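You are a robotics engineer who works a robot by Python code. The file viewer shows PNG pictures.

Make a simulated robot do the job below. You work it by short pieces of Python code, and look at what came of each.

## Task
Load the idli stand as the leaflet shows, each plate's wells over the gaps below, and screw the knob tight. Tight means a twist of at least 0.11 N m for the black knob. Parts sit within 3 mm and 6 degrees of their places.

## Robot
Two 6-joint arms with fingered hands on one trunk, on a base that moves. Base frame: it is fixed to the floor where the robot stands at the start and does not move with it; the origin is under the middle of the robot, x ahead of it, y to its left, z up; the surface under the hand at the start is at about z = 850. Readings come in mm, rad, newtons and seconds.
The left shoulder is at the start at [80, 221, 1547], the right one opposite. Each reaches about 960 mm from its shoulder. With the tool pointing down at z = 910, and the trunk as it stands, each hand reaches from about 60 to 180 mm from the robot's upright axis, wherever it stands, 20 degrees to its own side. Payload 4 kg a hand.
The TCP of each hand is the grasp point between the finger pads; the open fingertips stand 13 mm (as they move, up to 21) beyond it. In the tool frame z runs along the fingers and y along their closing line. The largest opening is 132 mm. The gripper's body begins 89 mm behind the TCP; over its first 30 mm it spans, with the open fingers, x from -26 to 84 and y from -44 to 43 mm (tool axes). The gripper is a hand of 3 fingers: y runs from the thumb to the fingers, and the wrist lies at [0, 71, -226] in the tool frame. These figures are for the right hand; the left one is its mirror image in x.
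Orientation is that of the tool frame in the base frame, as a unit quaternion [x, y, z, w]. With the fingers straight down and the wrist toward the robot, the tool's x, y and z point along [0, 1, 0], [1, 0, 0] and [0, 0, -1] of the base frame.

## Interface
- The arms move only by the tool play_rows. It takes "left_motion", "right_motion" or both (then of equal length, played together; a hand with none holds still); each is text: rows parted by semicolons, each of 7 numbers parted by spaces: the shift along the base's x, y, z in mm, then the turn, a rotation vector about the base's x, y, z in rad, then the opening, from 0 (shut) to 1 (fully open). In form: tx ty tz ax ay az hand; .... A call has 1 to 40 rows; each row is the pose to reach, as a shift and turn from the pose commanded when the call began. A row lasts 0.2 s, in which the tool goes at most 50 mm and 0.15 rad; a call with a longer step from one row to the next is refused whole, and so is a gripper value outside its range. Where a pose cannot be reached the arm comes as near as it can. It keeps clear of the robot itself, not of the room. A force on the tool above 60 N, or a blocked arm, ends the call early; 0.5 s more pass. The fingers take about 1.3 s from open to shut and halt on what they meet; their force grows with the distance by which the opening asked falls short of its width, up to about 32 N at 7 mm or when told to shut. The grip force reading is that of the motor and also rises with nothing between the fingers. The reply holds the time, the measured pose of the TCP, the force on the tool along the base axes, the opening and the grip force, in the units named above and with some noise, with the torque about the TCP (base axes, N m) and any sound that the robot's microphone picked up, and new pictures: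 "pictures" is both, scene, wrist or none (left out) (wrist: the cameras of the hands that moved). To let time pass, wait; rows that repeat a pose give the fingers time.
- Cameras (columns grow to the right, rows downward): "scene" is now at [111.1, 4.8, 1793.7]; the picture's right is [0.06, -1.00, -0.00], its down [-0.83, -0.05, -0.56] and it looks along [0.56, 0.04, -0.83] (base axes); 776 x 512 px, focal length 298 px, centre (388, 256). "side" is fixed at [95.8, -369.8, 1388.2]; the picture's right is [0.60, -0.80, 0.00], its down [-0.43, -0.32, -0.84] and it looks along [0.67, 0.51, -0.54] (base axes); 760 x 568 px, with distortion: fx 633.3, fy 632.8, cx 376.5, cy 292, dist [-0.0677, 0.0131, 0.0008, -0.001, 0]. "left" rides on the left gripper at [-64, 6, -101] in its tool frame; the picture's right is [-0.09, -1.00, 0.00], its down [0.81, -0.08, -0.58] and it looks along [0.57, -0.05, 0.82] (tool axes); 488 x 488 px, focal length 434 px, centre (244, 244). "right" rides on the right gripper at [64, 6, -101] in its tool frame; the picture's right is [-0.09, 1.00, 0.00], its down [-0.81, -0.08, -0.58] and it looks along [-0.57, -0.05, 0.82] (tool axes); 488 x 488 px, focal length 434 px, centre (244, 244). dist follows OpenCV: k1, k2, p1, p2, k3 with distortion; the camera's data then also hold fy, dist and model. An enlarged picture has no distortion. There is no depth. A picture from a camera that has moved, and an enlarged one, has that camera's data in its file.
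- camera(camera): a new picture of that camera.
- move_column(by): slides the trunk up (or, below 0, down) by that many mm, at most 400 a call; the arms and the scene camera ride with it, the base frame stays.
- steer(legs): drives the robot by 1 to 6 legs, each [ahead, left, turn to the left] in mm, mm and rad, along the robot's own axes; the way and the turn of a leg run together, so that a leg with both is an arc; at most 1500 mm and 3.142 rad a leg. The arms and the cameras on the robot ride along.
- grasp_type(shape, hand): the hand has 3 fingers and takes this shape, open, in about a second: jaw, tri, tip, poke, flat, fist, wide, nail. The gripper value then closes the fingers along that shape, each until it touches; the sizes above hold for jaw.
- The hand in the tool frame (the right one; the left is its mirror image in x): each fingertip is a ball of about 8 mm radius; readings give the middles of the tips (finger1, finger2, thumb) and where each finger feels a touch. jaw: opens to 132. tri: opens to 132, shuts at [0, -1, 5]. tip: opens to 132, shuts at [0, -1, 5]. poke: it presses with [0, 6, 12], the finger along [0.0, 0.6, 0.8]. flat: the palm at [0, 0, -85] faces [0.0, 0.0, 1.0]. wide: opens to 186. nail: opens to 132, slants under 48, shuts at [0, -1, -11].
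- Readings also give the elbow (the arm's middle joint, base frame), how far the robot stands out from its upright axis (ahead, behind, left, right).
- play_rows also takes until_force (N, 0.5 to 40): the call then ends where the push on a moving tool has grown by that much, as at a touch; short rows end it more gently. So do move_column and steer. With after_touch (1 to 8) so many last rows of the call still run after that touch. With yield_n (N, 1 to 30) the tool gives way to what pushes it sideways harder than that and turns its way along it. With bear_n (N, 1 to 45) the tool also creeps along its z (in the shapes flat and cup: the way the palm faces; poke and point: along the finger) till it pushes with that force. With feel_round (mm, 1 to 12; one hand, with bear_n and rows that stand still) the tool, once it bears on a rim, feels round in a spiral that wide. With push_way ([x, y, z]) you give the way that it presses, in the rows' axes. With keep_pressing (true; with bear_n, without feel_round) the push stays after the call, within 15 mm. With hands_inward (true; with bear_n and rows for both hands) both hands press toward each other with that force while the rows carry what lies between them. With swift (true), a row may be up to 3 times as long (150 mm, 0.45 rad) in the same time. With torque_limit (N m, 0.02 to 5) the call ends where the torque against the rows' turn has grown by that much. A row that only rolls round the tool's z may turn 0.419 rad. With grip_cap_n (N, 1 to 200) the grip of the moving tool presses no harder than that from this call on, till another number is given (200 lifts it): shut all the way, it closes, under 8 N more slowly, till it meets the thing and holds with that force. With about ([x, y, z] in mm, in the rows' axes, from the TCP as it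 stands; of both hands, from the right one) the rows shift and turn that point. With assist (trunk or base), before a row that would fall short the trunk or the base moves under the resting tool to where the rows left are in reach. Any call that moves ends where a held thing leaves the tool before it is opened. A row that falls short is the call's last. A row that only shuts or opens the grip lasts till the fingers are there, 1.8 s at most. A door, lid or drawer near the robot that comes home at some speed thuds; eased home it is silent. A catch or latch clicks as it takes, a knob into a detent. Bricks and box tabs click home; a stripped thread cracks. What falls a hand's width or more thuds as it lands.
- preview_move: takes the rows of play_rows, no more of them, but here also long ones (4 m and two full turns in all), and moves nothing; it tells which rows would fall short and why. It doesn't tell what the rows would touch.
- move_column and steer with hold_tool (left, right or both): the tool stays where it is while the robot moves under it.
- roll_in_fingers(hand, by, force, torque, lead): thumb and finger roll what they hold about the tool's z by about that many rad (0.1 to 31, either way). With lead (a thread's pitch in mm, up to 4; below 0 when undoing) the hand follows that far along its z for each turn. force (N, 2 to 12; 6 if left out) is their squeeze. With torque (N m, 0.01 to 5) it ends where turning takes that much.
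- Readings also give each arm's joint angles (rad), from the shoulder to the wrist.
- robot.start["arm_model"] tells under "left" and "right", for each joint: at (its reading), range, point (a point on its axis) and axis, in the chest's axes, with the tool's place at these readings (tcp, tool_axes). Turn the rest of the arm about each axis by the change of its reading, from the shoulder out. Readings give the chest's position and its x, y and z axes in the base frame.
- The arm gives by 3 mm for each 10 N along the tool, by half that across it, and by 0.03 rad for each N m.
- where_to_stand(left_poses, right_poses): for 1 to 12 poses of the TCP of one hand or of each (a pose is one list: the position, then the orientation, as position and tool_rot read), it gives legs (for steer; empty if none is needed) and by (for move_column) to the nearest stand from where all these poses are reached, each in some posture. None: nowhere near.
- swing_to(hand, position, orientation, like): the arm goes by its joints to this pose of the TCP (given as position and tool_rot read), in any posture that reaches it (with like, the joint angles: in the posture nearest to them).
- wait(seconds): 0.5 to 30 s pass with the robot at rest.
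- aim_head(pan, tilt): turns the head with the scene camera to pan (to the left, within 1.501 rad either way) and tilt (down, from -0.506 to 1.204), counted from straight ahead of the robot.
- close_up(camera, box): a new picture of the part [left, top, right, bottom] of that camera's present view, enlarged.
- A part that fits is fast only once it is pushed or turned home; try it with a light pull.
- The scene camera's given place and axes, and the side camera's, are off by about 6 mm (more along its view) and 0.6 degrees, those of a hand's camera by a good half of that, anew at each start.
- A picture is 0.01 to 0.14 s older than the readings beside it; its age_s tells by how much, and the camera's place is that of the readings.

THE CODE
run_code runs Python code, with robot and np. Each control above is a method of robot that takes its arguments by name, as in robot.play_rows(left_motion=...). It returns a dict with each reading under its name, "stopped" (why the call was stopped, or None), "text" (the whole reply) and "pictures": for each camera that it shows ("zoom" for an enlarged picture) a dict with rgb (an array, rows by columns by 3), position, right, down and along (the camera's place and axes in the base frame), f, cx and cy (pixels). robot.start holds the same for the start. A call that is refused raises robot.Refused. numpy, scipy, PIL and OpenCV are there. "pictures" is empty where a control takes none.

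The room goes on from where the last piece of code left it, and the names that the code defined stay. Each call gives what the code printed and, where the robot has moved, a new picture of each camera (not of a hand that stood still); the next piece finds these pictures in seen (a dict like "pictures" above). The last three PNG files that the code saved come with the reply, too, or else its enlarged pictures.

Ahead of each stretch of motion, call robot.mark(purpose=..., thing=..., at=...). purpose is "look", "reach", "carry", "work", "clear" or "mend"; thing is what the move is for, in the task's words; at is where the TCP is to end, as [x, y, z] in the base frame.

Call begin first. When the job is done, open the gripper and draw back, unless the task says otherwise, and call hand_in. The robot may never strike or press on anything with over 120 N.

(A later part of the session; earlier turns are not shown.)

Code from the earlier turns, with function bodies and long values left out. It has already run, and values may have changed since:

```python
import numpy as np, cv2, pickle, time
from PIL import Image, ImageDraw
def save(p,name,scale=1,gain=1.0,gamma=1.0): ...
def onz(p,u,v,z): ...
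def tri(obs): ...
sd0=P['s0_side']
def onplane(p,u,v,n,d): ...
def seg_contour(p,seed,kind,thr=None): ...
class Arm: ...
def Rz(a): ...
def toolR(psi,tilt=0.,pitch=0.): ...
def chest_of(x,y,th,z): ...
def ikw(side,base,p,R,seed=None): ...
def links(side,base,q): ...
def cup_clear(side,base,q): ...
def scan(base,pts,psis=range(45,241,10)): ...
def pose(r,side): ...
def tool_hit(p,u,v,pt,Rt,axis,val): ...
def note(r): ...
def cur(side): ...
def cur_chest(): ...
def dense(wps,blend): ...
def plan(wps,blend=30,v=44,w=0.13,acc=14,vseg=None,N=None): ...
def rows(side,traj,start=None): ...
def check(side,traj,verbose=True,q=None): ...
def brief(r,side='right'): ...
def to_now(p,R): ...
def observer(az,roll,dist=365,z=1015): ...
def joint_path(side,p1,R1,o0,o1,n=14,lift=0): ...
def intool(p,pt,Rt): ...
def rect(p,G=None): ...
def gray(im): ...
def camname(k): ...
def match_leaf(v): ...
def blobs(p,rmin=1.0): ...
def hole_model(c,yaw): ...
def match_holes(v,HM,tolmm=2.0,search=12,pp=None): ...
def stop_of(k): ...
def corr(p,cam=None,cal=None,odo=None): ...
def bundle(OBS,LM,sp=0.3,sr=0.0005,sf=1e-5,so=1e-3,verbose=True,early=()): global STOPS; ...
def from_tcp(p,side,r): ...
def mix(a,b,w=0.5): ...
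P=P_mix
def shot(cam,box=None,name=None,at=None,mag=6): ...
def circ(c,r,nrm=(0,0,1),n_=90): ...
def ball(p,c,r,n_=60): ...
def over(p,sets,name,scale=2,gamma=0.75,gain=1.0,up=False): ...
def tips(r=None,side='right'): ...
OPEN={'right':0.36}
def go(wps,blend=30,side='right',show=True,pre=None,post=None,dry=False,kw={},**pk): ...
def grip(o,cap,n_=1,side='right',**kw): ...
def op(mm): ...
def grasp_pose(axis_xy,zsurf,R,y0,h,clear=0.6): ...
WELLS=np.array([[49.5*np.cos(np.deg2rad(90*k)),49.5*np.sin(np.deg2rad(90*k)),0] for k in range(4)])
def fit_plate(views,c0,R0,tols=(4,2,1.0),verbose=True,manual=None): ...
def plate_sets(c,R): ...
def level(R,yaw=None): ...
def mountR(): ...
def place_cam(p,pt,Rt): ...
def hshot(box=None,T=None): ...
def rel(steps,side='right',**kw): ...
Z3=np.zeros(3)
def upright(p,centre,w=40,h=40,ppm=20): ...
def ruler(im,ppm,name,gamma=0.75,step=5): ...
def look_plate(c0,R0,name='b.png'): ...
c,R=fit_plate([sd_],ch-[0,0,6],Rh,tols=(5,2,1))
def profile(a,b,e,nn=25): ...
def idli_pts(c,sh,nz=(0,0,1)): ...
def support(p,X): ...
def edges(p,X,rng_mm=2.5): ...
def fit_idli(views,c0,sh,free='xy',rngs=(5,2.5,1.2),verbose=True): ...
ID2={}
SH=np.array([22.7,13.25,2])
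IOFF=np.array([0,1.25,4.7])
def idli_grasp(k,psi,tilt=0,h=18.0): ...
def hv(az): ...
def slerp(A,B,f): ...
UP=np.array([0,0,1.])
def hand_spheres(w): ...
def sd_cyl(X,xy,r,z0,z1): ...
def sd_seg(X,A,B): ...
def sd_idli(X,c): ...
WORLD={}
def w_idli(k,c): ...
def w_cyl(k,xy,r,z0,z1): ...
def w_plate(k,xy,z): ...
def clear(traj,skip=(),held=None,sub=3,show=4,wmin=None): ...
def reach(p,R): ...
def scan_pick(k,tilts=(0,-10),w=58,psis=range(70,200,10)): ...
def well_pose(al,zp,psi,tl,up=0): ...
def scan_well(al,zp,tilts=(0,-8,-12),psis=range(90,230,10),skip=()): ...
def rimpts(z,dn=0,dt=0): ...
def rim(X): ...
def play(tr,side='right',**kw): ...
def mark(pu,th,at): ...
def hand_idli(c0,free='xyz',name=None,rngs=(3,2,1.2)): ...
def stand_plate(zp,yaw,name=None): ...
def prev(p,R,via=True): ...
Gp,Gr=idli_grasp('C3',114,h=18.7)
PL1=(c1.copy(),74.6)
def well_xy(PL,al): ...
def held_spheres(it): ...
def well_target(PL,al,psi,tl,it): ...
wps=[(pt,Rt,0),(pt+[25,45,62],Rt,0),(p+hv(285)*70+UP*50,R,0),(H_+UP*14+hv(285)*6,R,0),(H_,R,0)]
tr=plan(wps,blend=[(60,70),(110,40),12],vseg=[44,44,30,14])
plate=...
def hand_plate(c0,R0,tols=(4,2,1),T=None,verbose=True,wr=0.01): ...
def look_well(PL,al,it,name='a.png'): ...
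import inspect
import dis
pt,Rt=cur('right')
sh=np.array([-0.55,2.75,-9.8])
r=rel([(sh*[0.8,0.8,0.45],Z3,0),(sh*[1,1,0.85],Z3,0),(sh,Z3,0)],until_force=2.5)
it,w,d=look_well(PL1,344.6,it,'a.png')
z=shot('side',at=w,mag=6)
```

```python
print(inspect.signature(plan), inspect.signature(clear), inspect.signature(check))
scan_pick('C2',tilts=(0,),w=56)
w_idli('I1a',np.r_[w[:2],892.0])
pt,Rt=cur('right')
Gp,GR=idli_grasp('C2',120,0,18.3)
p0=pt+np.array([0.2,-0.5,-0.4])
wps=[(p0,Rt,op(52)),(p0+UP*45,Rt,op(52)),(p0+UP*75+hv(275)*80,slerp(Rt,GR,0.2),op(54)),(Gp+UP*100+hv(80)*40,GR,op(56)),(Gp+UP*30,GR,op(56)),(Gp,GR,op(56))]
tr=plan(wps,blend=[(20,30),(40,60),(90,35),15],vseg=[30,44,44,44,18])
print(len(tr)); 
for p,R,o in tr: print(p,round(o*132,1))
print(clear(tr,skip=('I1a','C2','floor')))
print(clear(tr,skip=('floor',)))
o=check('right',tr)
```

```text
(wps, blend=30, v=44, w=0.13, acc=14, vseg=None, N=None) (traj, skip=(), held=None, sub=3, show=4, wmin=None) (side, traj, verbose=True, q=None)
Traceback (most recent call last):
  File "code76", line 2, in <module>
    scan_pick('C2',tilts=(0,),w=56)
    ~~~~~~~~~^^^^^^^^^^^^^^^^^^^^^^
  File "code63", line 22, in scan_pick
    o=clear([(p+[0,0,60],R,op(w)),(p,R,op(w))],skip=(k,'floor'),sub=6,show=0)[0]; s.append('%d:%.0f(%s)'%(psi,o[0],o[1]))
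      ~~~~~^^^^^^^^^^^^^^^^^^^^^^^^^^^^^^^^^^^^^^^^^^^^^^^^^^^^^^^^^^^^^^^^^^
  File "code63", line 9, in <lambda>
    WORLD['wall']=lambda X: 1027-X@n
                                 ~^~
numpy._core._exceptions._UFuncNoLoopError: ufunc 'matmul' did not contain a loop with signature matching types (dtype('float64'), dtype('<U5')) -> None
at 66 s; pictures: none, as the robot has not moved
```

```python
n=np.array([0.975,-0.2215,0.]); n/=np.linalg.norm(n)
def gl(fn):
    out=set()
    def rec(c):
        for i in dis.get_instructions(c):
            if i.opname=='LOAD_GLOBAL': out.add(i.argval)
        for cc in c.co_consts:
            if hasattr(cc,'co_code'): rec(cc)
    rec(fn.__code__); return out
import builtins,types
allg={}
for nm,fn in list(WORLD.items())+[(a,b) for a,b in list(globals().items()) if isinstance(b,types.FunctionType) and b.__globals__ is globals()]:
    for g_ in gl(fn):
        if not hasattr(builtins,g_) and not isinstance(globals().get(g_),(types.FunctionType,types.ModuleType,type)): allg.setdefault(g_,[]).append(nm)
for a,b in allg.items(): print(a,b[:6], repr(globals().get(a))[:80].replace('\n',' '))
```

```text
t ['floor', 'rim', 'leaflet', 'v', 'rim', 'rimpts'] array([0.22, 0.98, 0.  ])
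n ['wall', 'rim', 'cup_clear', 'rim', 'rimpts'] array([ 0.98, -0.22,  0.  ])
Lc ['leaflet', 'v'] array([992.85, 331.29, 980.61])
Ln ['leaflet', 'v'] array([-0.84,  0.19,  0.5 ])
robot ['zoom', 'zoomat', 'shot', 'go', 'grip', 'hshot'] <__main__.Robot object at 0x7fa8f71b4980>
P ['zoom', 'camname', 'match_leaf', 'match_holes', 'stop_of', 'bundle'] {'s0_scene': {'position': array([ 111.1,    4.8, 1793.7]), 'right': array([ 0.06
ARM ['ikw', 'links', 'cup_clear', 'check', 'joint_path', 'reach'] {'left': <Arm object at 0x7fa8e6570980>, 'right': <Arm object at 0x7fa8e6559950>
a ['scan'] 'a'
LOG ['note'] [{'stopped': None, 'text': 'time_s: 0.9\nleft_position: [728.5, 220.7, 1017.2]\n
LAST ['note', 'cur', 'cur_chest', 'check', 'joint_path', 'shot'] {'r': {'stopped': None, 'text': "time_s: 65.8\nleft_position: [513.7, 464.8, 985
BASE ['to_now'] (240, 120, np.float64(0.17453292519943295), 1500)
RcL ['observer'] array([[-0.09,  0.81,  0.57],        [-1.  , -0.08, -0.05],        [ 0.  , -0.58
camL ['observer'] array([ -64.,    6., -101.])
ROD ['observer', 'look_plate', 'well_pose', 'stand_plate'] array([ 731.2,  321.7, 1025.9])
G3 ['rect'] array([[[1093.42,  506.6 , 1113.35],         [1093.36,  506.27, 1113.35],       
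CAL ['corr', 'mountR'] {'scene': array([-0.63,  0.44,  5.76,  0.01,  0.  , -0.  , -0.  ]), 'side': arra
cs ['match_leaf'] [array([961, 634]), array([1003,  387]), array([751, 386]), array([884, 634]), a
dT ['match_leaf'] array([[ 0.,  0.,  0., ...,  5.,  1.,  3.],        [ 1.,  0.,  0., ...,  0.,  0.
ex ['match_leaf'] array([-0.2 , -0.98,  0.  ])
kT ['match_leaf'] (< cv2.KeyPoint 0x7fa8f2397750>, < cv2.KeyPoint 0x7fa8e6281d10>, < cv2.KeyPoint 
O ['match_leaf'] array([1093.54,  506.74, 1113.49])
ey ['match_leaf'] array([-0.48,  0.1 , -0.87])
sift ['match_leaf'] < cv2.SIFT 0x7fa8e625fcb0>
T ['match_leaf'] array([[[150, 137, 126],         [150, 138, 127],         [150, 138, 127],      
Tg ['match_leaf'] array([[  0.4 ,   0.42,   0.44, ...,   6.18,   6.63,   6.85],        [  0.34,   
PPM ['match_leaf'] 3.0
STOPS ['stop_of', 'bundle'] [('left', array([ 265.77,  383.11, 1063.12])), ('left', array([ 420.87,  538.77,
CAMS ['bundle'] ['scene', 'side', 'left', 'right']
MOUNT ['from_tcp', 'shot', 'mountR'] {'right': (array([  64.,    6., -101.]), array([[-0.09, -0.81, -0.57],        [ 
OPEN ['go', 'grip', 'rel', 'play'] {'right': 0}
HOLES ['fit_plate', 'plate_sets'] array([[ 46.28,  55.16,   0.  ],        [ 55.16,  46.28,   0.  ],        [ 42.43
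WELLS ['plate_sets', 'look_well'] array([[ 50.3,   0. ,   0. ],        [  0. ,  50.3,   0. ],        [-50.3,   0. 
DIRS ['support', 'edges'] array([[ 1.  ,  0.  ],        [ 1.  ,  0.09],        [ 0.98,  0.17],        [ 0.
ID2 ['idli_grasp'] {'G1': array([721.05,  43.17, 866.17]), 'R1': array([651.9 ,  34.07, 866.17]), '
IOFF ['idli_grasp', 'well_pose'] array([0.  , 1.25, 4.7 ])
TRAY ['idli_grasp'] 852.9
IP ['sd_idli'] array([[  0. , -13.2],        [ 12. , -13.2],        [ 19. ,  -8.6],        [ 22
WORLD ['w_idli', 'w_cyl', 'clear'] {'G1': <function w_idli.<locals>.<lambda> at 0x7fa8e620a8e0>, 'R1': <function w_
UP ['rimpts', 'prev'] array([0., 0., 1.])
SH ['hand_idli', 'look_well'] array([22.7 , 13.25,  2.  ])
at 66 s; pictures: none, as the robot has not moved
```

```python
scan_pick('C2',tilts=(0,),w=56)
w_idli('I1a',np.r_[w[:2],892.0])
pt,Rt=cur('right')
Gp,GR=idli_grasp('C2',120,0,18.3)
p0=pt+np.array([0.2,-0.5,-0.4])
wps=[(p0,Rt,op(52)),(p0+UP*45,Rt,op(52)),(p0+UP*75+hv(275)*80,slerp(Rt,GR,0.2),op(54)),(Gp+UP*100+hv(80)*40,GR,op(56)),(Gp+UP*30,GR,op(56)),(Gp,GR,op(56))]
tr=plan(wps,blend=[(20,30),(40,60),(90,35),15],vseg=[30,44,44,44,18])
print(len(tr)); 
for p,R,o in tr: print(p,round(o*132,1))
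clear(tr,skip=('I1a','C2','floor'))
clear(tr,skip=('floor',))
o=check('right',tr)
```

```text
C2 0 90:-2(C1) 100:-0(tall) 110:2(tall) 120:8(G2) 130:3(G2) 140:1(G2) 150:1(G2) 160:2(stackA) 170:-0(stackA)
17
[780.1  309.4  913.76] 52.1
[780.12 309.14 934.04] 52.1
[781.12 297.76 952.16] 52.4
[783.72 268.01 965.88] 53.1
[781.72 227.38 976.2 ] 53.9
[771.63 186.29 979.4 ] 54.4
[757.79 146.12 978.97] 54.7
[743.74 106.02 978.34] 55.0
[729.69  65.92 977.7 ] 55.3
[715.65  25.82 976.92] 55.6
[702.   -14.16 972.71] 55.8
[691.01 -48.67 961.03] 56.0
[686.54 -66.55 942.51] 56.1
[684.18 -79.92 918.75] 56.1
[683.08 -86.2  901.47] 56.1
[682.91 -87.15 884.36] 56.1
[682.91 -87.15 875.9 ] 56.1
   clear: tall-f2nail 3.2 @12.0; rod-f1 4.9 @2.7; G2-f1tip 7.9 @16.0; P1-thnail 9.9 @0.0
   clear: tall-f2nail 3.2 @12.0; rod-f1 4.9 @2.7; C2-f2tip 6.5 @16.0; G2-f1tip 7.9 @16.0
right 17 rows; max err 0.0 min margin 0.10 max dq 0.21 min elbow 0.44 end q [-0.03 -0.17  0.    1.81 -0.66 -1.42 -1.87]
at 66 s; pictures: none, as the robot has not moved
```

```python
wps=[(p0,Rt,op(52)),(p0+UP*45+hv(330)*3,Rt,op(52)),(p0+UP*80+hv(290)*80,slerp(Rt,GR,0.2),op(54)),(Gp+UP*108+hv(340)*12,GR,op(56)),(Gp+UP*30,GR,op(56)),(Gp,GR,op(56))]
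tr=plan(wps,blend=[(20,30),(40,60),(80,50),15],vseg=[30,44,44,44,18])
print(len(tr)); 
clear(tr,skip=('I1a','C2','floor'))
o=check('right',tr)
```

```text
18
   clear: G2-f1tip 7.9 @17.0; tall-f2 9.5 @16.7; P1-thnail 10.0 @0.0; P1hub-f1tip 10.8 @0.0
right 18 rows; max err 0.0 min margin 0.11 max dq 0.19 min elbow 0.44 end q [-0.03 -0.17  0.    1.81 -0.66 -1.42 -1.87]
at 66 s; pictures: none, as the robot has not moved
```

```python
mark('clear','cream idli',p0+UP*45)
full=[(p0,Rt,op(46)),(p0,Rt,op(52))]+tr
r=play(full[:4])
mark('reach','cream idli',Gp) if False else None
z=shot('side',at=w,mag=6); save(z,'b.png',1)
```

```text
right 4 rows; max err 0.0 min margin 0.26 max dq 0.17 min elbow 0.29 end q [-0.66  0.79  0.    0.61 -0.62 -1.71 -1.13]
t 68.2 stopped None | p [782.8 308.7 934.2] F [-0.3, 0.1, -0.3] T [-0.02, 0.03, 0.01] open 51.1 grip 0.0
   off [ 0.91  0.59 -0.43] [ 0.    0.01 -0.11]
at 68 s; pictures: scene, right, side, b.png
```

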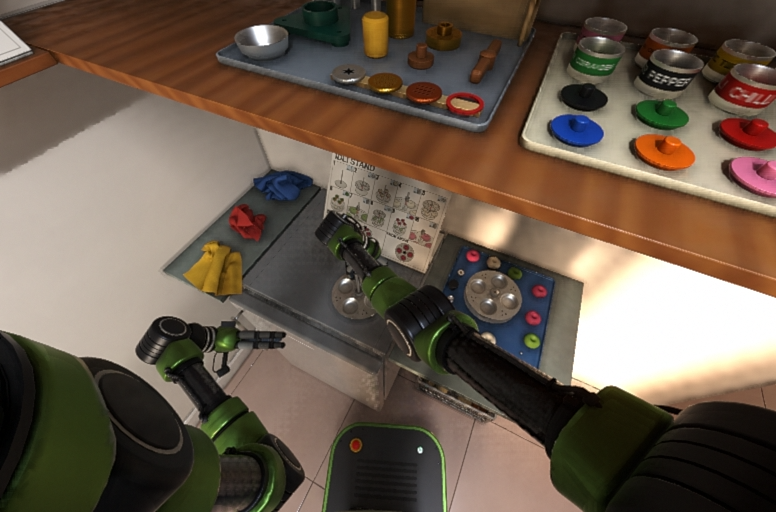

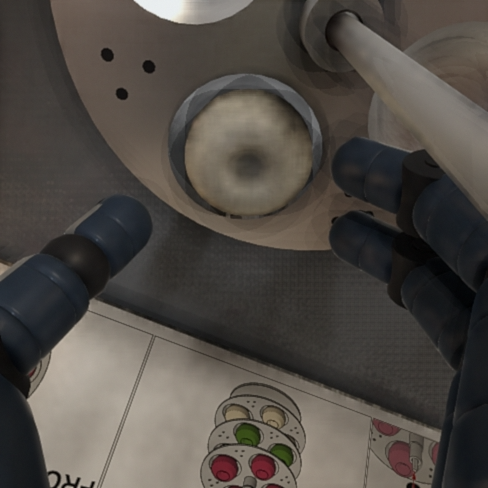

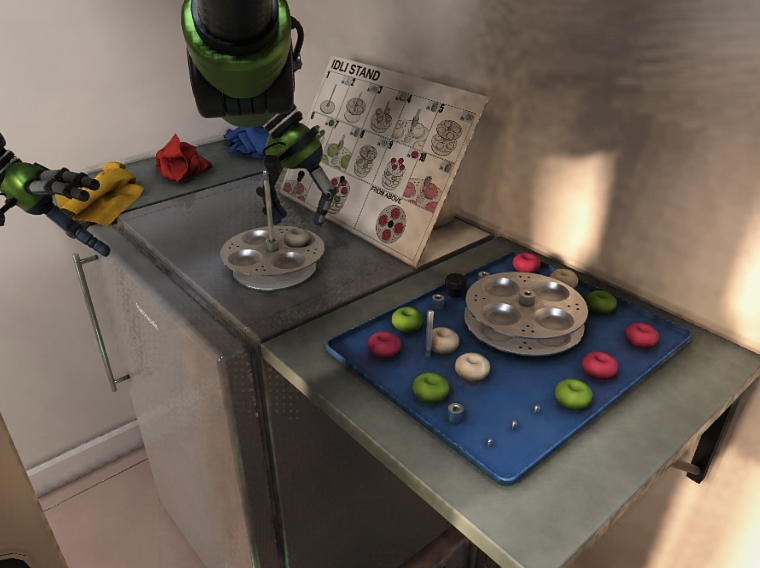

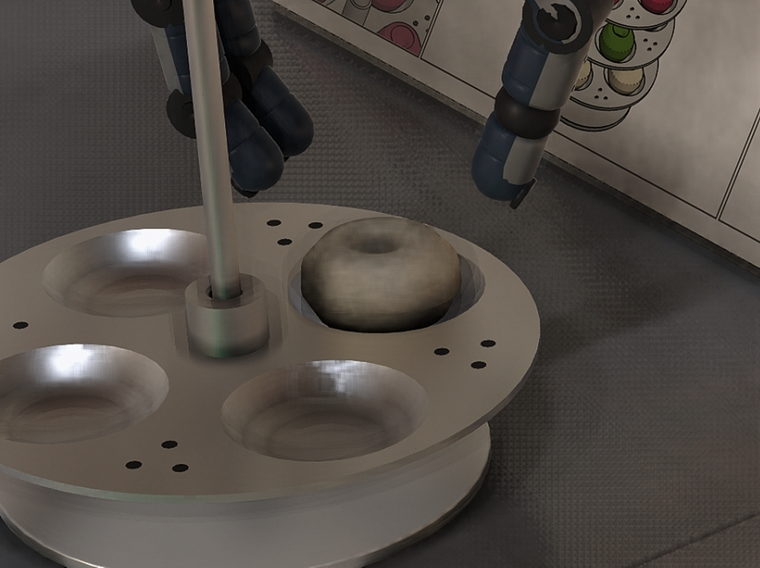

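```python
ch,Rh=hand_plate(PL1[0],Rz(np.deg2rad(PL1[1])),wr=1.0)
wc=ch+Rh@WELLS[3]; print('well (hand)',wc)
x=hand_idli(wc+UP*3,'xyz',name='a.png'); print(x[:3]-wc)
wc2=well_xy(PL1,344.6)
vs=[shot('side',at=wc2,mag=8),shot('left',at=wc2,mag=8)]
x2=fit_idli(vs,wc2+UP*3,SH,'xyz'); print('side+left',x2[:3]-wc2)
x3=fit_idli(vs+[shot('right')],wc2+UP*3,SH,'tilt'); print('tilt',x3[:3]-wc2,x3[3:])
over(vs[0],plate_sets(PL1[0],Rz(np.deg2rad(PL1[1])))+[idli_pts(x2[:3],SH)[::3]],'b.png',1.3)
over(vs[1],plate_sets(PL1[0],Rz(np.deg2rad(PL1[1])))+[idli_pts(x2[:3],SH)[::3]],'c.png',1.6)
```

```text
plate c [732.53 323.57 888.53] normal(deg) [ 0. -0.] wells at 74.6 n [3, 0, 0, 0, 0] rms 0.01
well (hand) [781.02 310.2  888.53]
idli [780.67 311.12 891.42]   inl 49 of 72 med 0.09
   idli in tool [ 0.81  2.84 42.8 ]
[-0.35  0.92  2.89]
idli [779.9  310.25 890.72]   inl 83 of 144 med 0.10
side+left [0.07 1.21 2.38]
idli [779.92 310.25 890.72]  [-0.07 -0.23] inl 125 of 216 med 0.13
tilt [0.09 1.21 2.38] [22.7  13.25  2.   -0.04 -0.12]
at 68 s; pictures: a.png, b.png, c.png
```

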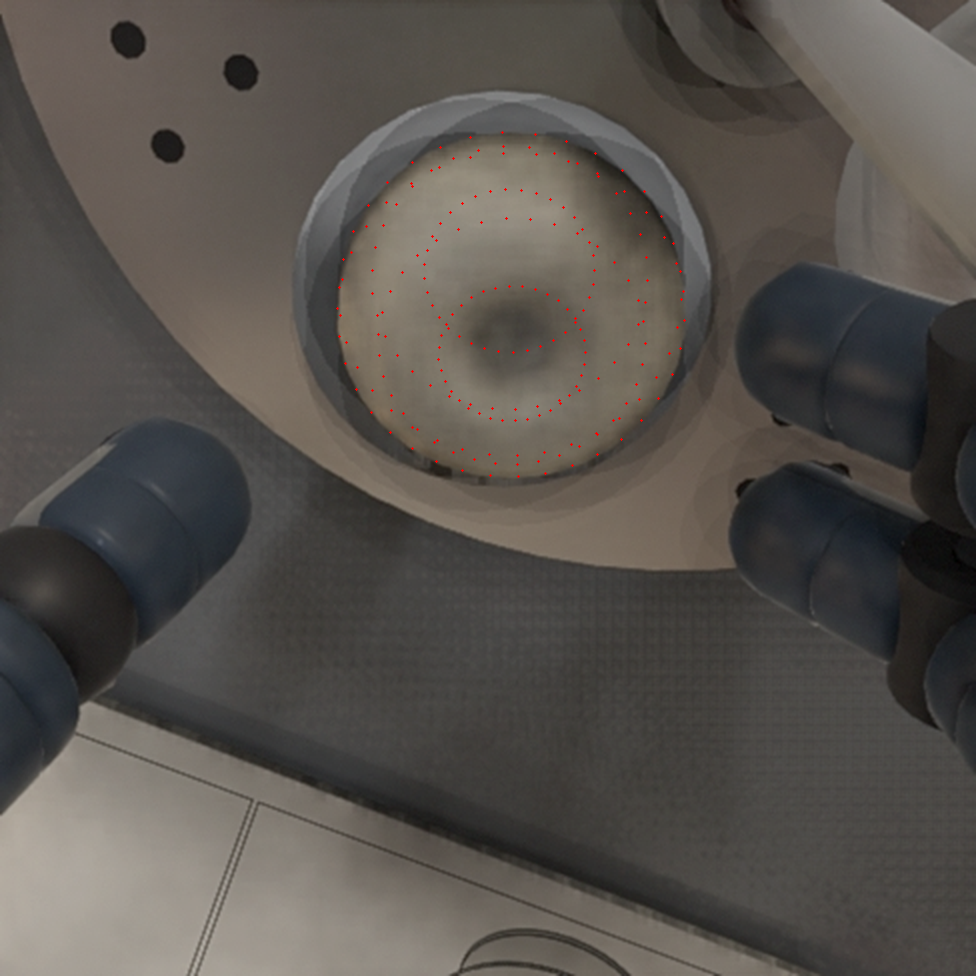

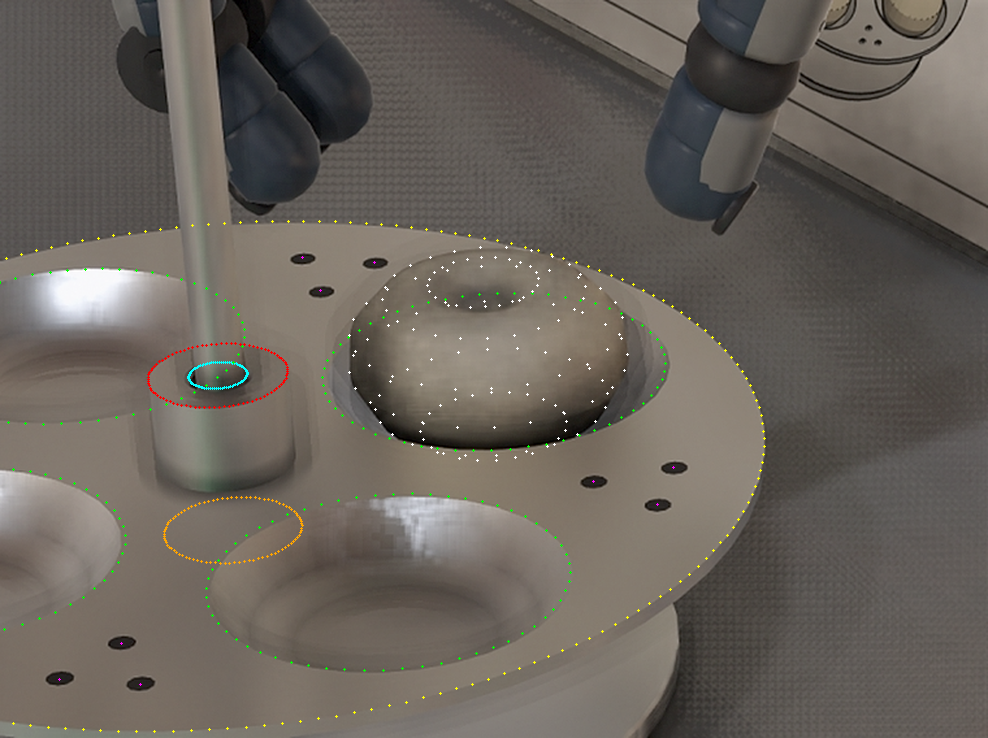

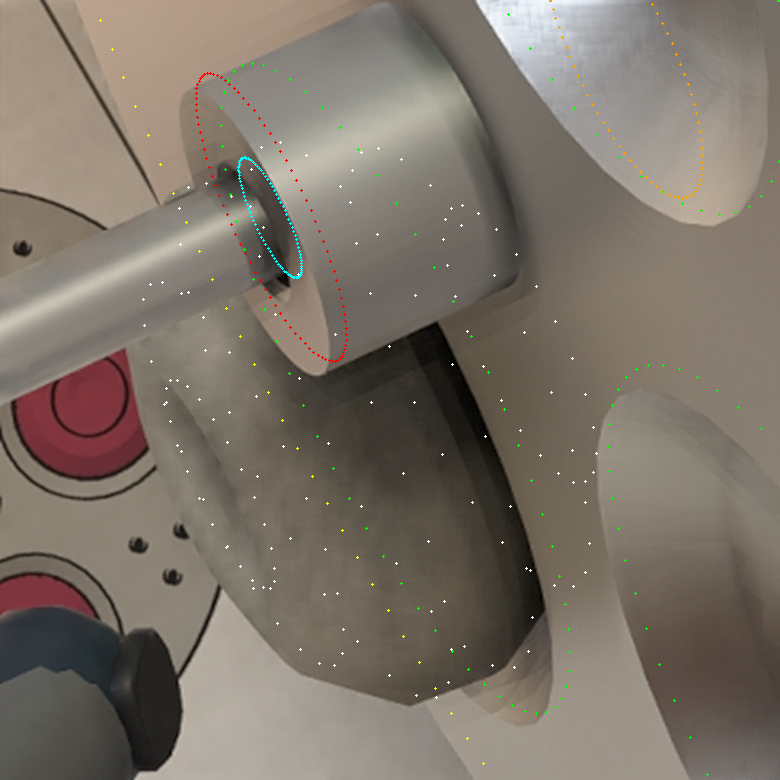

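```python
w_idli('I1a',x2[:3])
pt,Rt=cur('right')
wps=[(pt,Rt,op(52)),(pt+UP*22+hv(310)*6,Rt,op(52)),(p0+UP*80+hv(290)*80,slerp(Rt,GR,0.2),op(54)),(Gp+UP*108+hv(340)*12,GR,op(56)),(Gp+UP*30,GR,op(56)),(Gp,GR,op(56))]
tr=plan(wps,blend=[(15,30),(40,60),(80,50),15],vseg=[30,44,44,44,18])
clear(tr,skip=('C2','floor'))
mark('reach','cream idli',Gp)
r=play(tr)
x=hand_idli(ID2['C2'],'xyz',name='a.png')
```

```text
clear: G2-f1tip 7.9 @16.0; tall-f2 9.5 @15.7; C1-f2tip 11.4 @16.0; rod-f1 15.5 @1.3
right 17 rows; max err 0.0 min margin 0.11 max dq 0.19 min elbow 0.65 end q [-0.03 -0.17  0.    1.81 -0.66 -1.42 -1.87]
t 72.9 stopped None | p [681.7 -88.4 876. ] F [-0.6, 0.2, -0.1] T [-0.01, -0.01, 0.03] open 55.1 grip 0.2
   off [-1.21 -1.25  0.1 ] [-5.28 -3.48 -6.  ]
idli [675.09 -90.38 874.22]   inl 14 of 72 med 0.10
   idli in tool [6.73 1.56 1.77]
at 73 s; pictures: scene, right, side, a.png
```

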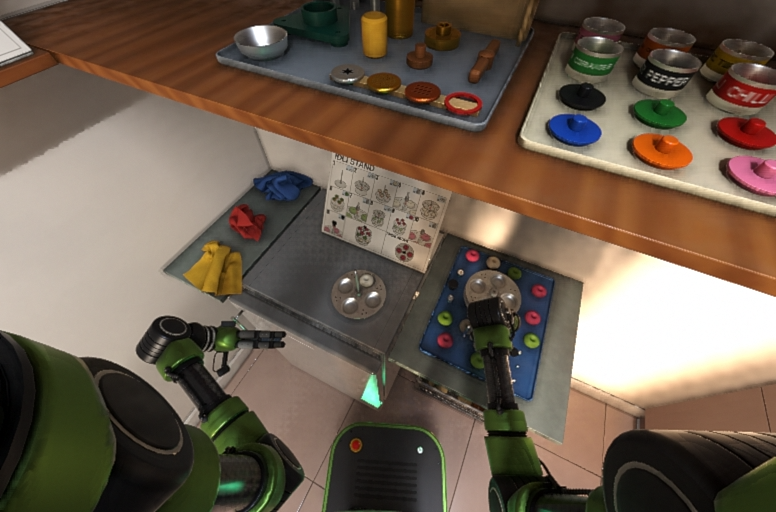

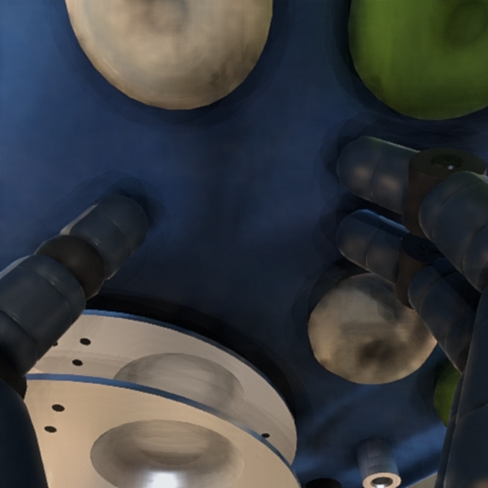

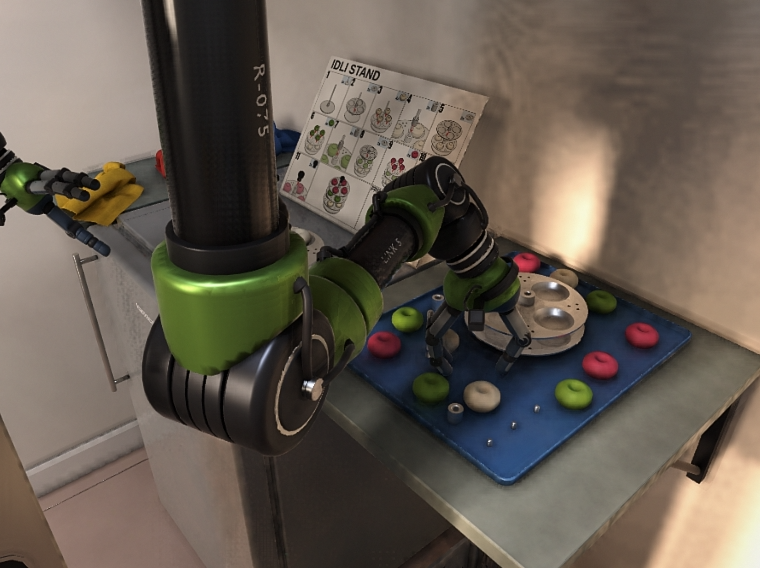

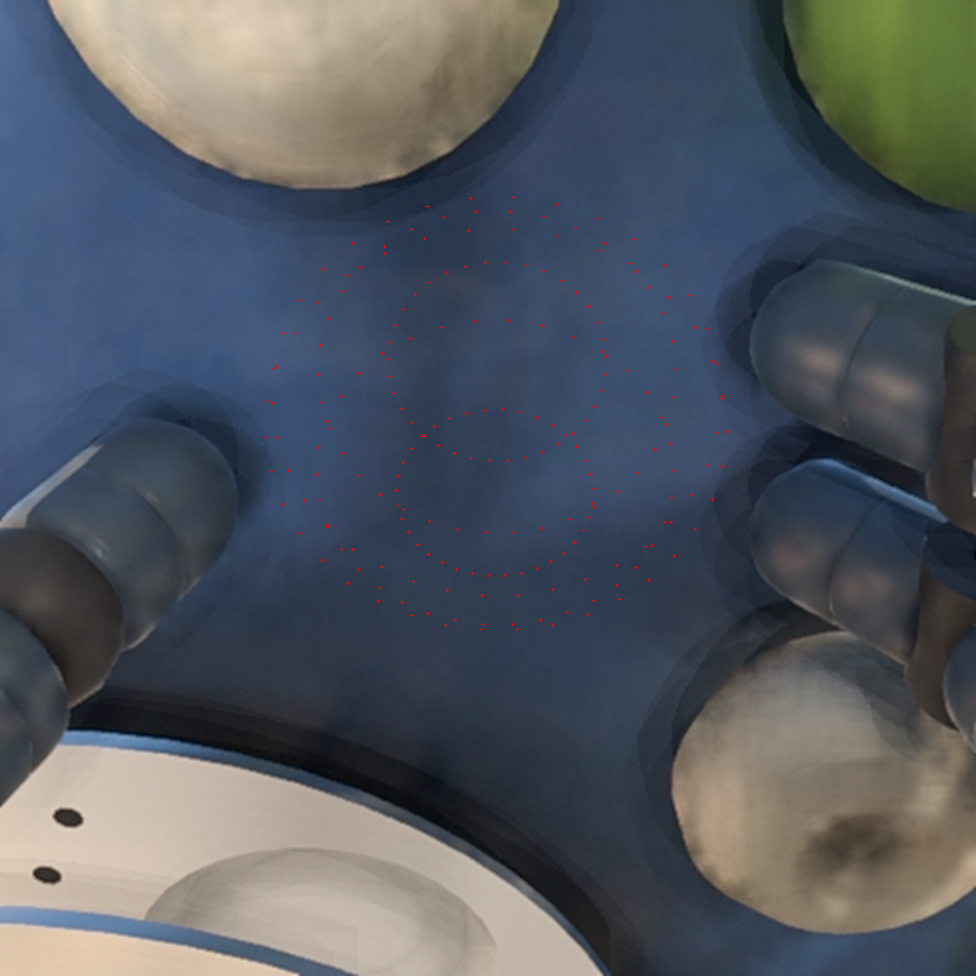

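```python
for p,R,o in tr[-8:]: print(p,p-Gp,round(o*132,1))
clear(tr,skip=('floor',),show=6)
print(r['text'])
sd=shot('side',at=np.array([640,-100,866.]),mag=5); save(sd,'b.png',1.3)
h=shot('right'); save(h,'a.png',2)
```

```text
[719.52 -18.47 984.2 ] [ 36.61  68.68 108.3 ] 55.6
[705.42 -57.01 979.82] [ 22.51  30.14 103.92] 55.9
[694.71 -81.75 966.82] [11.8   5.41 90.92] 56.0
[688.83 -89.25 946.72] [ 5.92 -2.1  70.82] 56.1
[684.96 -87.9  920.05] [ 2.05 -0.74 44.15] 56.1
[683.19 -87.25 901.66] [ 0.28 -0.1  25.76] 56.1
[682.91 -87.15 884.42] [0.   0.   8.52] 56.1
[682.91 -87.15 875.9 ] [0. 0. 0.] 56.1
   clear: C2-f2tip 6.5 @16.0; G2-f1tip 7.9 @16.0; tall-f2 9.5 @15.7; C1-f2tip 11.4 @16.0; rod-f1 15.5 @1.3; stackA-th 27.8 @16.0
time_s: 72.9
left_position: [513.5, 464.4, 983.3]
left_tool_rot: [0.822, -0.008, 0.205, 0.531]
left_wrist_force: [0.2, 0.4, 0.2]
left_torque: [0.0, 0.04, 0.0]
left_opening: 131.8
left_grip_force: 0.0
left_shape: jaw
left_fingertips: [[-11.9, 74.0, 4.7], [12.3, 73.9, 5.6], [0.2, -74.5, 4.9]]
left_joint angles: [0.899, -0.148, 0.0, 1.868, 0.597, -1.843, -2.377]
left_elbow: [254.1, 328.6, 1111.3]
right_position: [681.7, -88.4, 876.0]
right_tool_rot: [-0.256, 0.967, -0.003, 0.001]
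right_wrist_force: [-0.6, 0.2, -0.1]
right_torque: [-0.01, -0.01, 0.03]
right_opening: 55.1
right_grip_force: 0.2
right_shape: tip
right_fingertips: [[12.2, 34.2, 5.3], [-11.9, 35.9, 5.0], [0.0, -37.3, 4.6]]
right_joint angles: [-0.042, -0.18, 0.0, 1.824, -0.672, -1.428, -1.857]
right_elbow: [307.8, -98.3, 1112.0]
right joints allow a turn about the tool's z of: [0.873, -0.873]
trunk travel left (down, up): [-742.0, 98.0]
robot x, y, heading: [223.7, 116.4, 0.166]
stands out: [455.0, 290.0, 543.0, 346.0]
chest position: [222.6, 114.8, 1489.5]
chest axes: [[0.9862, 0.1653, -0.0012], [-0.1653, 0.9863, -0.0003], [0.0011, 0.0005, 1.0]]
head pan, tilt: [0.063, 0.976]
stops so far: 1
at 73 s; pictures: b.png, a.png
```

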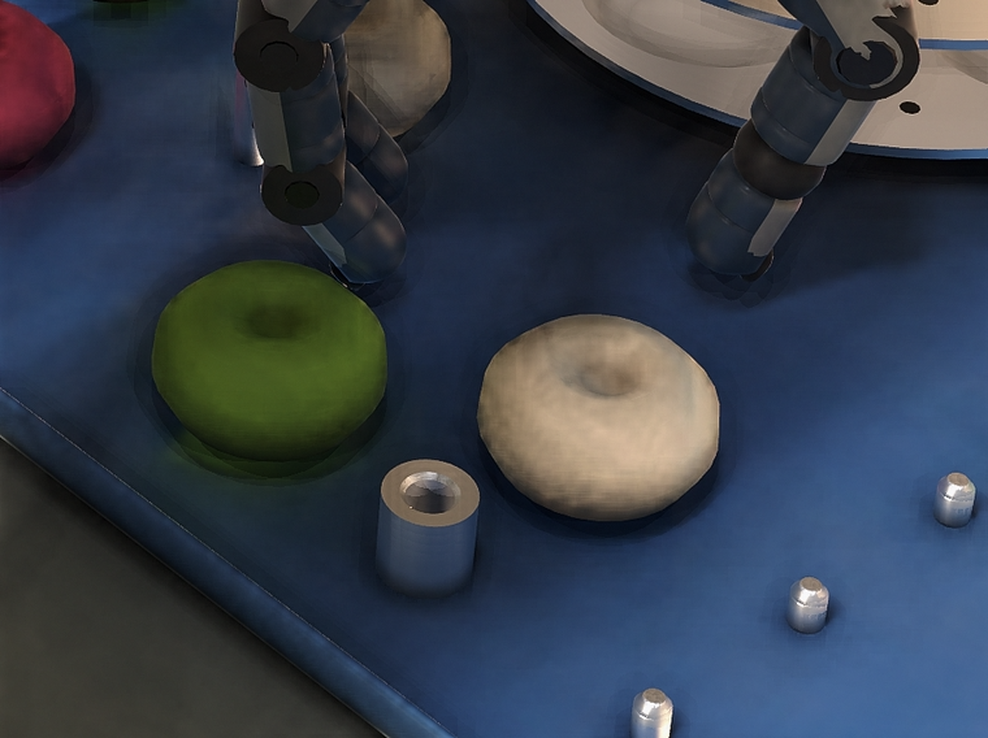

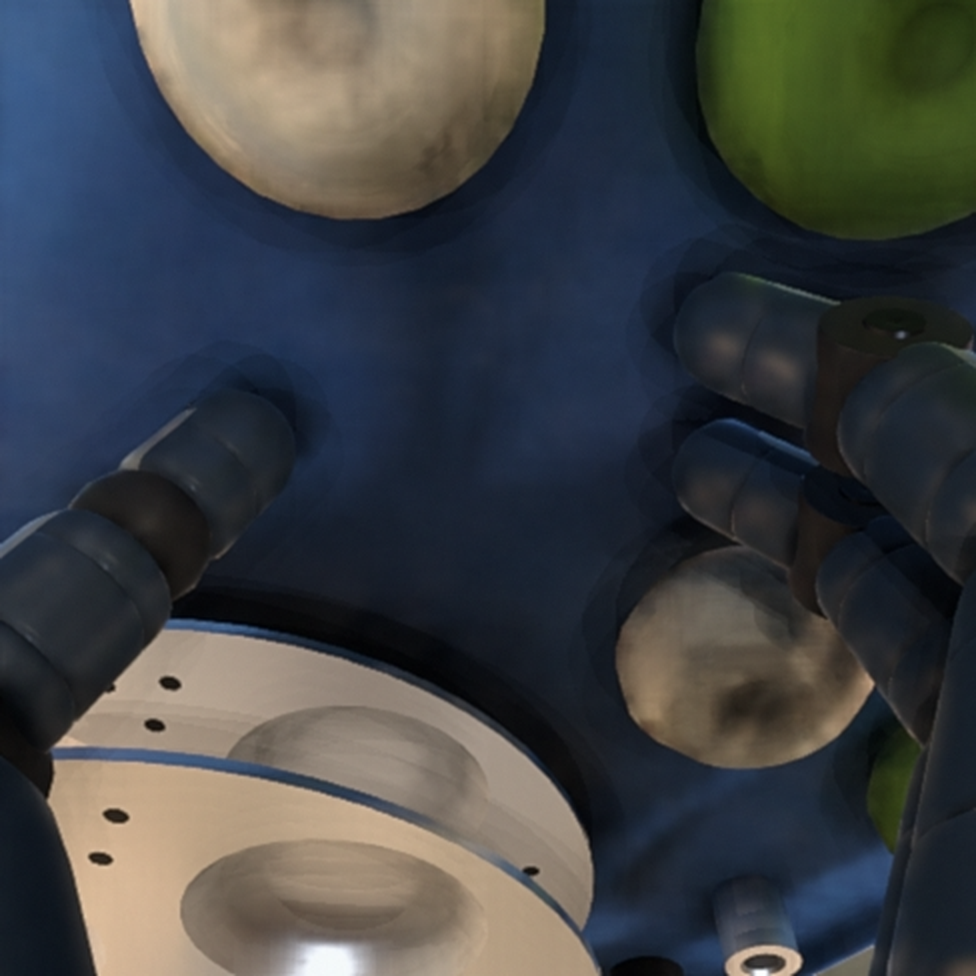

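```python
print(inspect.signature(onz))
sd0=shot('side'); c=onz(sd0,(482,396),866.1); print(c)
def meas_idli(k,c0=None,cams=('side','scene'),free='xy',hand=False):
    c0=ID2[k] if c0 is None else c0
    vs=[shot(cm,at=c0,mag=10) for cm in cams]
    if hand: vs.append(shot('right'))
    x=fit_idli(vs,c0,SH,free); print('  ',k,x[:3],'moved',x[:3]-ID2[k]); return x,vs
x,vs=meas_idli('C2',c,cams=('side',),hand=True); c2new=x[:3].copy()
over(vs[0],[idli_pts(x[:3],SH)[::3]],'a.png',1.2)
xg,vg=meas_idli('G2',cams=('side',),hand=True)
xc,vc=meas_idli('C1',cams=('side',),hand=True)
h=hshot(); over(h,[idli_pts(ID2['C1'],SH)[::3],idli_pts(ID2['G2'],SH)[::3],idli_pts(c2new,SH)[::3]],'b.png',2)
pt,Rt=cur('right'); print('in tool',Rt.T@(c2new-pt))
```

```text
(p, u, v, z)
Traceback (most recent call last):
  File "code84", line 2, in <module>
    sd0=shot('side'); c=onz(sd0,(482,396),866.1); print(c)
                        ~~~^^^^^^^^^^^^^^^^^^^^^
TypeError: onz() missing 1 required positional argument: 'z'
at 73 s; pictures: none, as the robot has not moved
```

```python
sd0=shot('side'); c=onz(sd0,482,396,866.1); print(c)
def meas_idli(k,c0=None,cams=('side','scene'),free='xy',hand=False):
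    c0=ID2[k] if c0 is None else c0
    vs=[shot(cm,at=c0,mag=10) for cm in cams]
    if hand: vs.append(shot('right'))
    x=fit_idli(vs,c0,SH,free); print('  ',k,x[:3],'moved',x[:3]-ID2[k]); return x,vs
x,vs=meas_idli('C2',c,cams=('side',),hand=True); c2new=x[:3].copy()
over(vs[0],[idli_pts(x[:3],SH)[::3]],'a.png',1.2)
xg,vg=meas_idli('G2',cams=('side',),hand=True)
xc,vc=meas_idli('C1',cams=('side',),hand=True)
h=hshot(); over(h,[idli_pts(ID2['C1'],SH)[::3],idli_pts(ID2['G2'],SH)[::3],idli_pts(c2new,SH)[::3]],'b.png',2)
pt,Rt=cur('right'); print('in tool',Rt.T@(c2new-pt))
```

```text
[ 640.24 -123.54  866.1 ]
idli [ 639.43 -123.78  866.1 ]   inl 105 of 144 med 0.13
   C2 [ 639.43 -123.78  866.1 ] moved [-42.86 -37.71   0.01]
idli [615.67 -64.96 866.13]   inl 72 of 144 med 0.14
   G2 [615.67 -64.96 866.13] moved [0.09 0.   0.  ]
idli [708.98 -24.43 866.16]   inl 64 of 144 med 0.23
   C1 [708.98 -24.43 866.16] moved [0.73 0.   0.  ]
in tool [54.25 -9.77  9.94]
at 73 s; pictures: a.png, b.png
```

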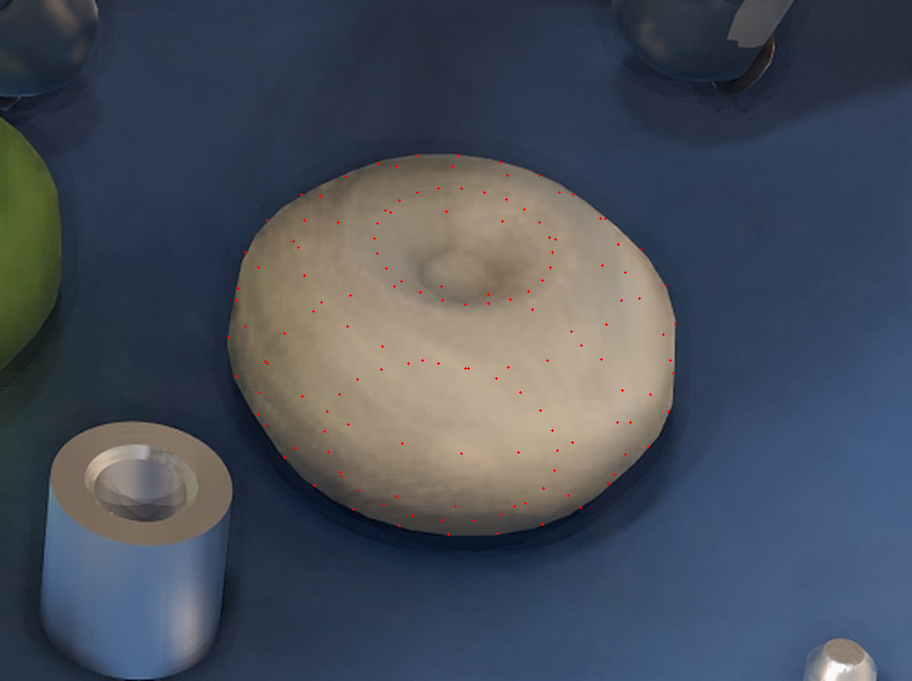

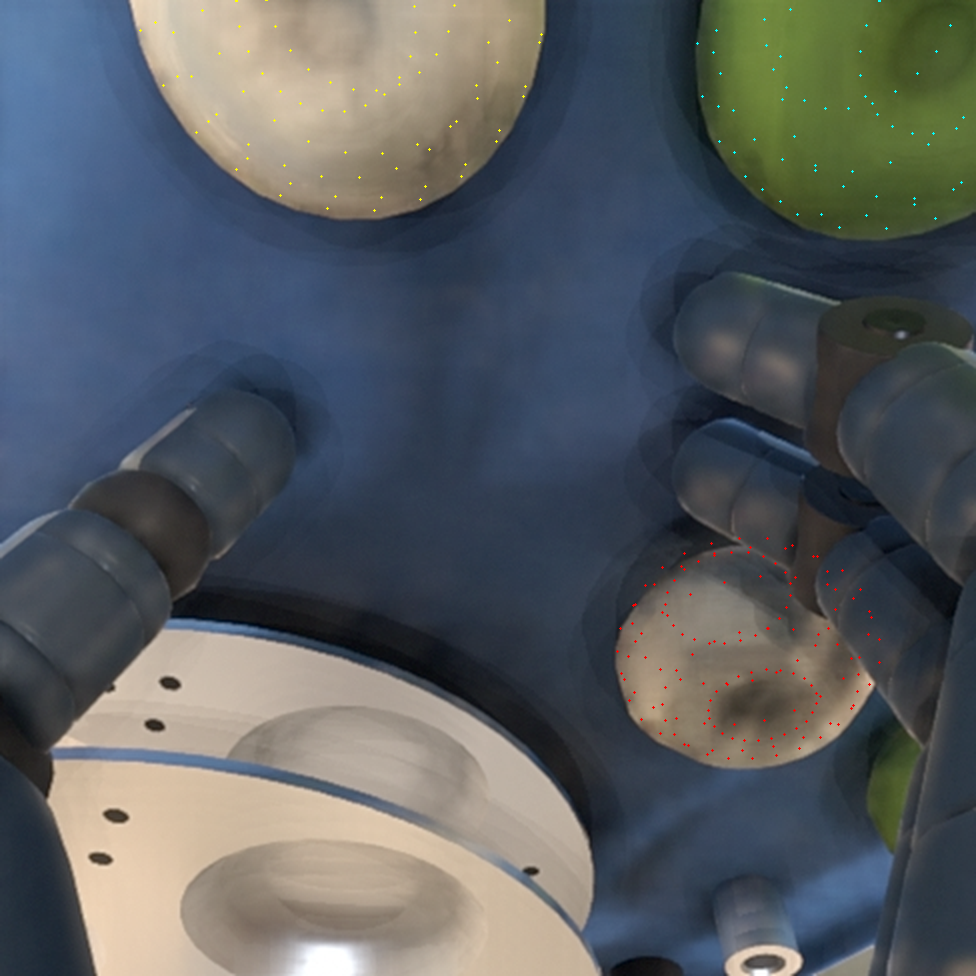

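```python
ims=[]
for k,c in [('C2',c2new),('G2',ID2['G2']),('G3',ID2['G3']),('R1',ID2['R1']),('R2',ID2['R2']),('G1',ID2['G1'])]:
    z=shot('side',at=c,mag=13); a_=np.asarray(z['rgb']).astype(float); a_=a_[:, 96:664]
    g_=a_.mean(2); cen=g_[150:350,150:420]; lo,hi=np.percentile(cen,1)*0.8,np.percentile(cen,99.5)*1.05
    ims.append(cv2.resize(np.clip((g_-lo)/(hi-lo)*255,0,255).astype(np.uint8),(450,450)))
Image.fromarray(np.vstack([np.hstack(ims[:3]),np.hstack(ims[3:])])).save('a.png')
print([k for k in P.keys()][:80])
```

```text
['s0_scene', 's0_right', 's0_left', 's0_side', 'sc_tray', 'sd_pl', 'sd_near', 'l_tip', 'l_base', 'sd_stand', 'sd_rh', 'r_pin', 'sc_shelf', 'sc_shelfL', 'sc_floor', 'sc_all', 'sd_left', 'sc_rh', 'sd_lh', 's1_scene', 's1_right', 's1_left', 'sd_leaf', 'r1_pl', 'l1_rh', 'sc1_stand', 'sc1_all', 'l1_pl', 'l1_near', 'r1_pins', 'sd1_stand', 'sc1_leaf', 'r1_leaf', 'l1_leaf', 'sc1_rh', 'sc1_lh', 'sd1_rh', 's2_scene', 's2_right', 's2_left', 's2_side', 'sc2_base', 'sc2_stand', 'sc2_tray', 'r2_pl', 'l2_rod', 'sd2_pl', 'r2_leaf', 'l2_leaf', 'sc2_leaf', 'l2_pl', 'l2_tip', 'l2_base', 'sd2_near', 'sd2_far', 's3_scene', 's3_right', 's3_left', 's3_side', 'r3_plA', 'r3_plB', 'r3_leaf', 'l3_leaf', 'sc3_leaf', 'l3_tip', 'l3_col', 'l3_rh', 'sc3_stand', 'sc3_tray', 'l3_leafB', 'r4', 'r5', 'l5', 'sd5']
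at 73 s; pictures: a.png
```

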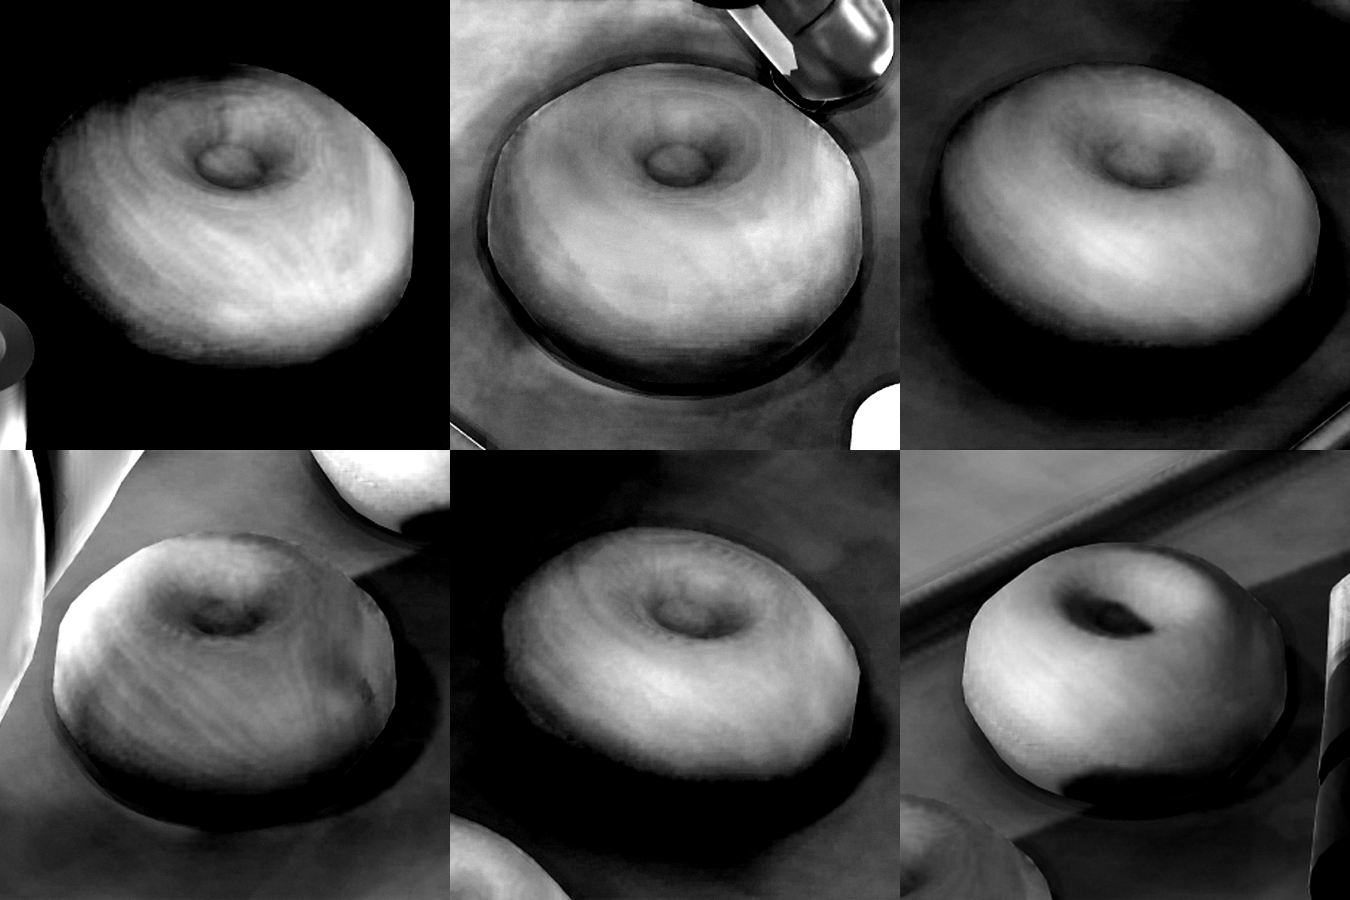

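```python
def topview(p,c,ppm=10,w=56):
    gx,gy=np.meshgrid((np.arange(int(w*ppm))+.5)/ppm-w/2,(np.arange(int(w*ppm))+.5)/ppm-w/2)
    rr=np.hypot(gx,gy); zz=np.interp(rr,[0,4,12,19,22.7,40],[10,10.5,13.2,8.6,0,0])
    G=np.stack([c[0]-gy,c[1]-gx,c[2]+zz],-1); a_=rect(p,G).astype(float).mean(2)
    bg=cv2.GaussianBlur(a_,(0,0),35); q=(a_/np.maximum(bg,1)-1)*500+128; q[rr>23]=0
    return np.clip(q,0,255).astype(np.uint8)
c2old=ID2['C2'].copy()
ims=[]
for k in ['sd_near','sd2_near']:
    try:
        pp=corr(P[k],'side') if 'corr' in globals() and len(inspect.signature(corr).parameters)>=2 else P[k]
    except Exception as e: print(e); pp=P[k]
    ims.append(topview(pp,c2old))
ims.append(topview(shot('side',at=c2new,mag=6),c2new))
Image.fromarray(np.hstack(ims)).save('a.png')
ID2['C2']=c2new.copy(); w_idli('C2',c2new)
scan_pick('C2',tilts=(0,),w=56,psis=range(20,200,10))
```

```text
C2 0 90:-4(G2) 100:-4(G2) 110:-2(G2) 120:-3(G2) 130:-5(G2) 140:-8(spC) 150:-8(spC) 160:-4(spC)
at 73 s; pictures: a.png
```

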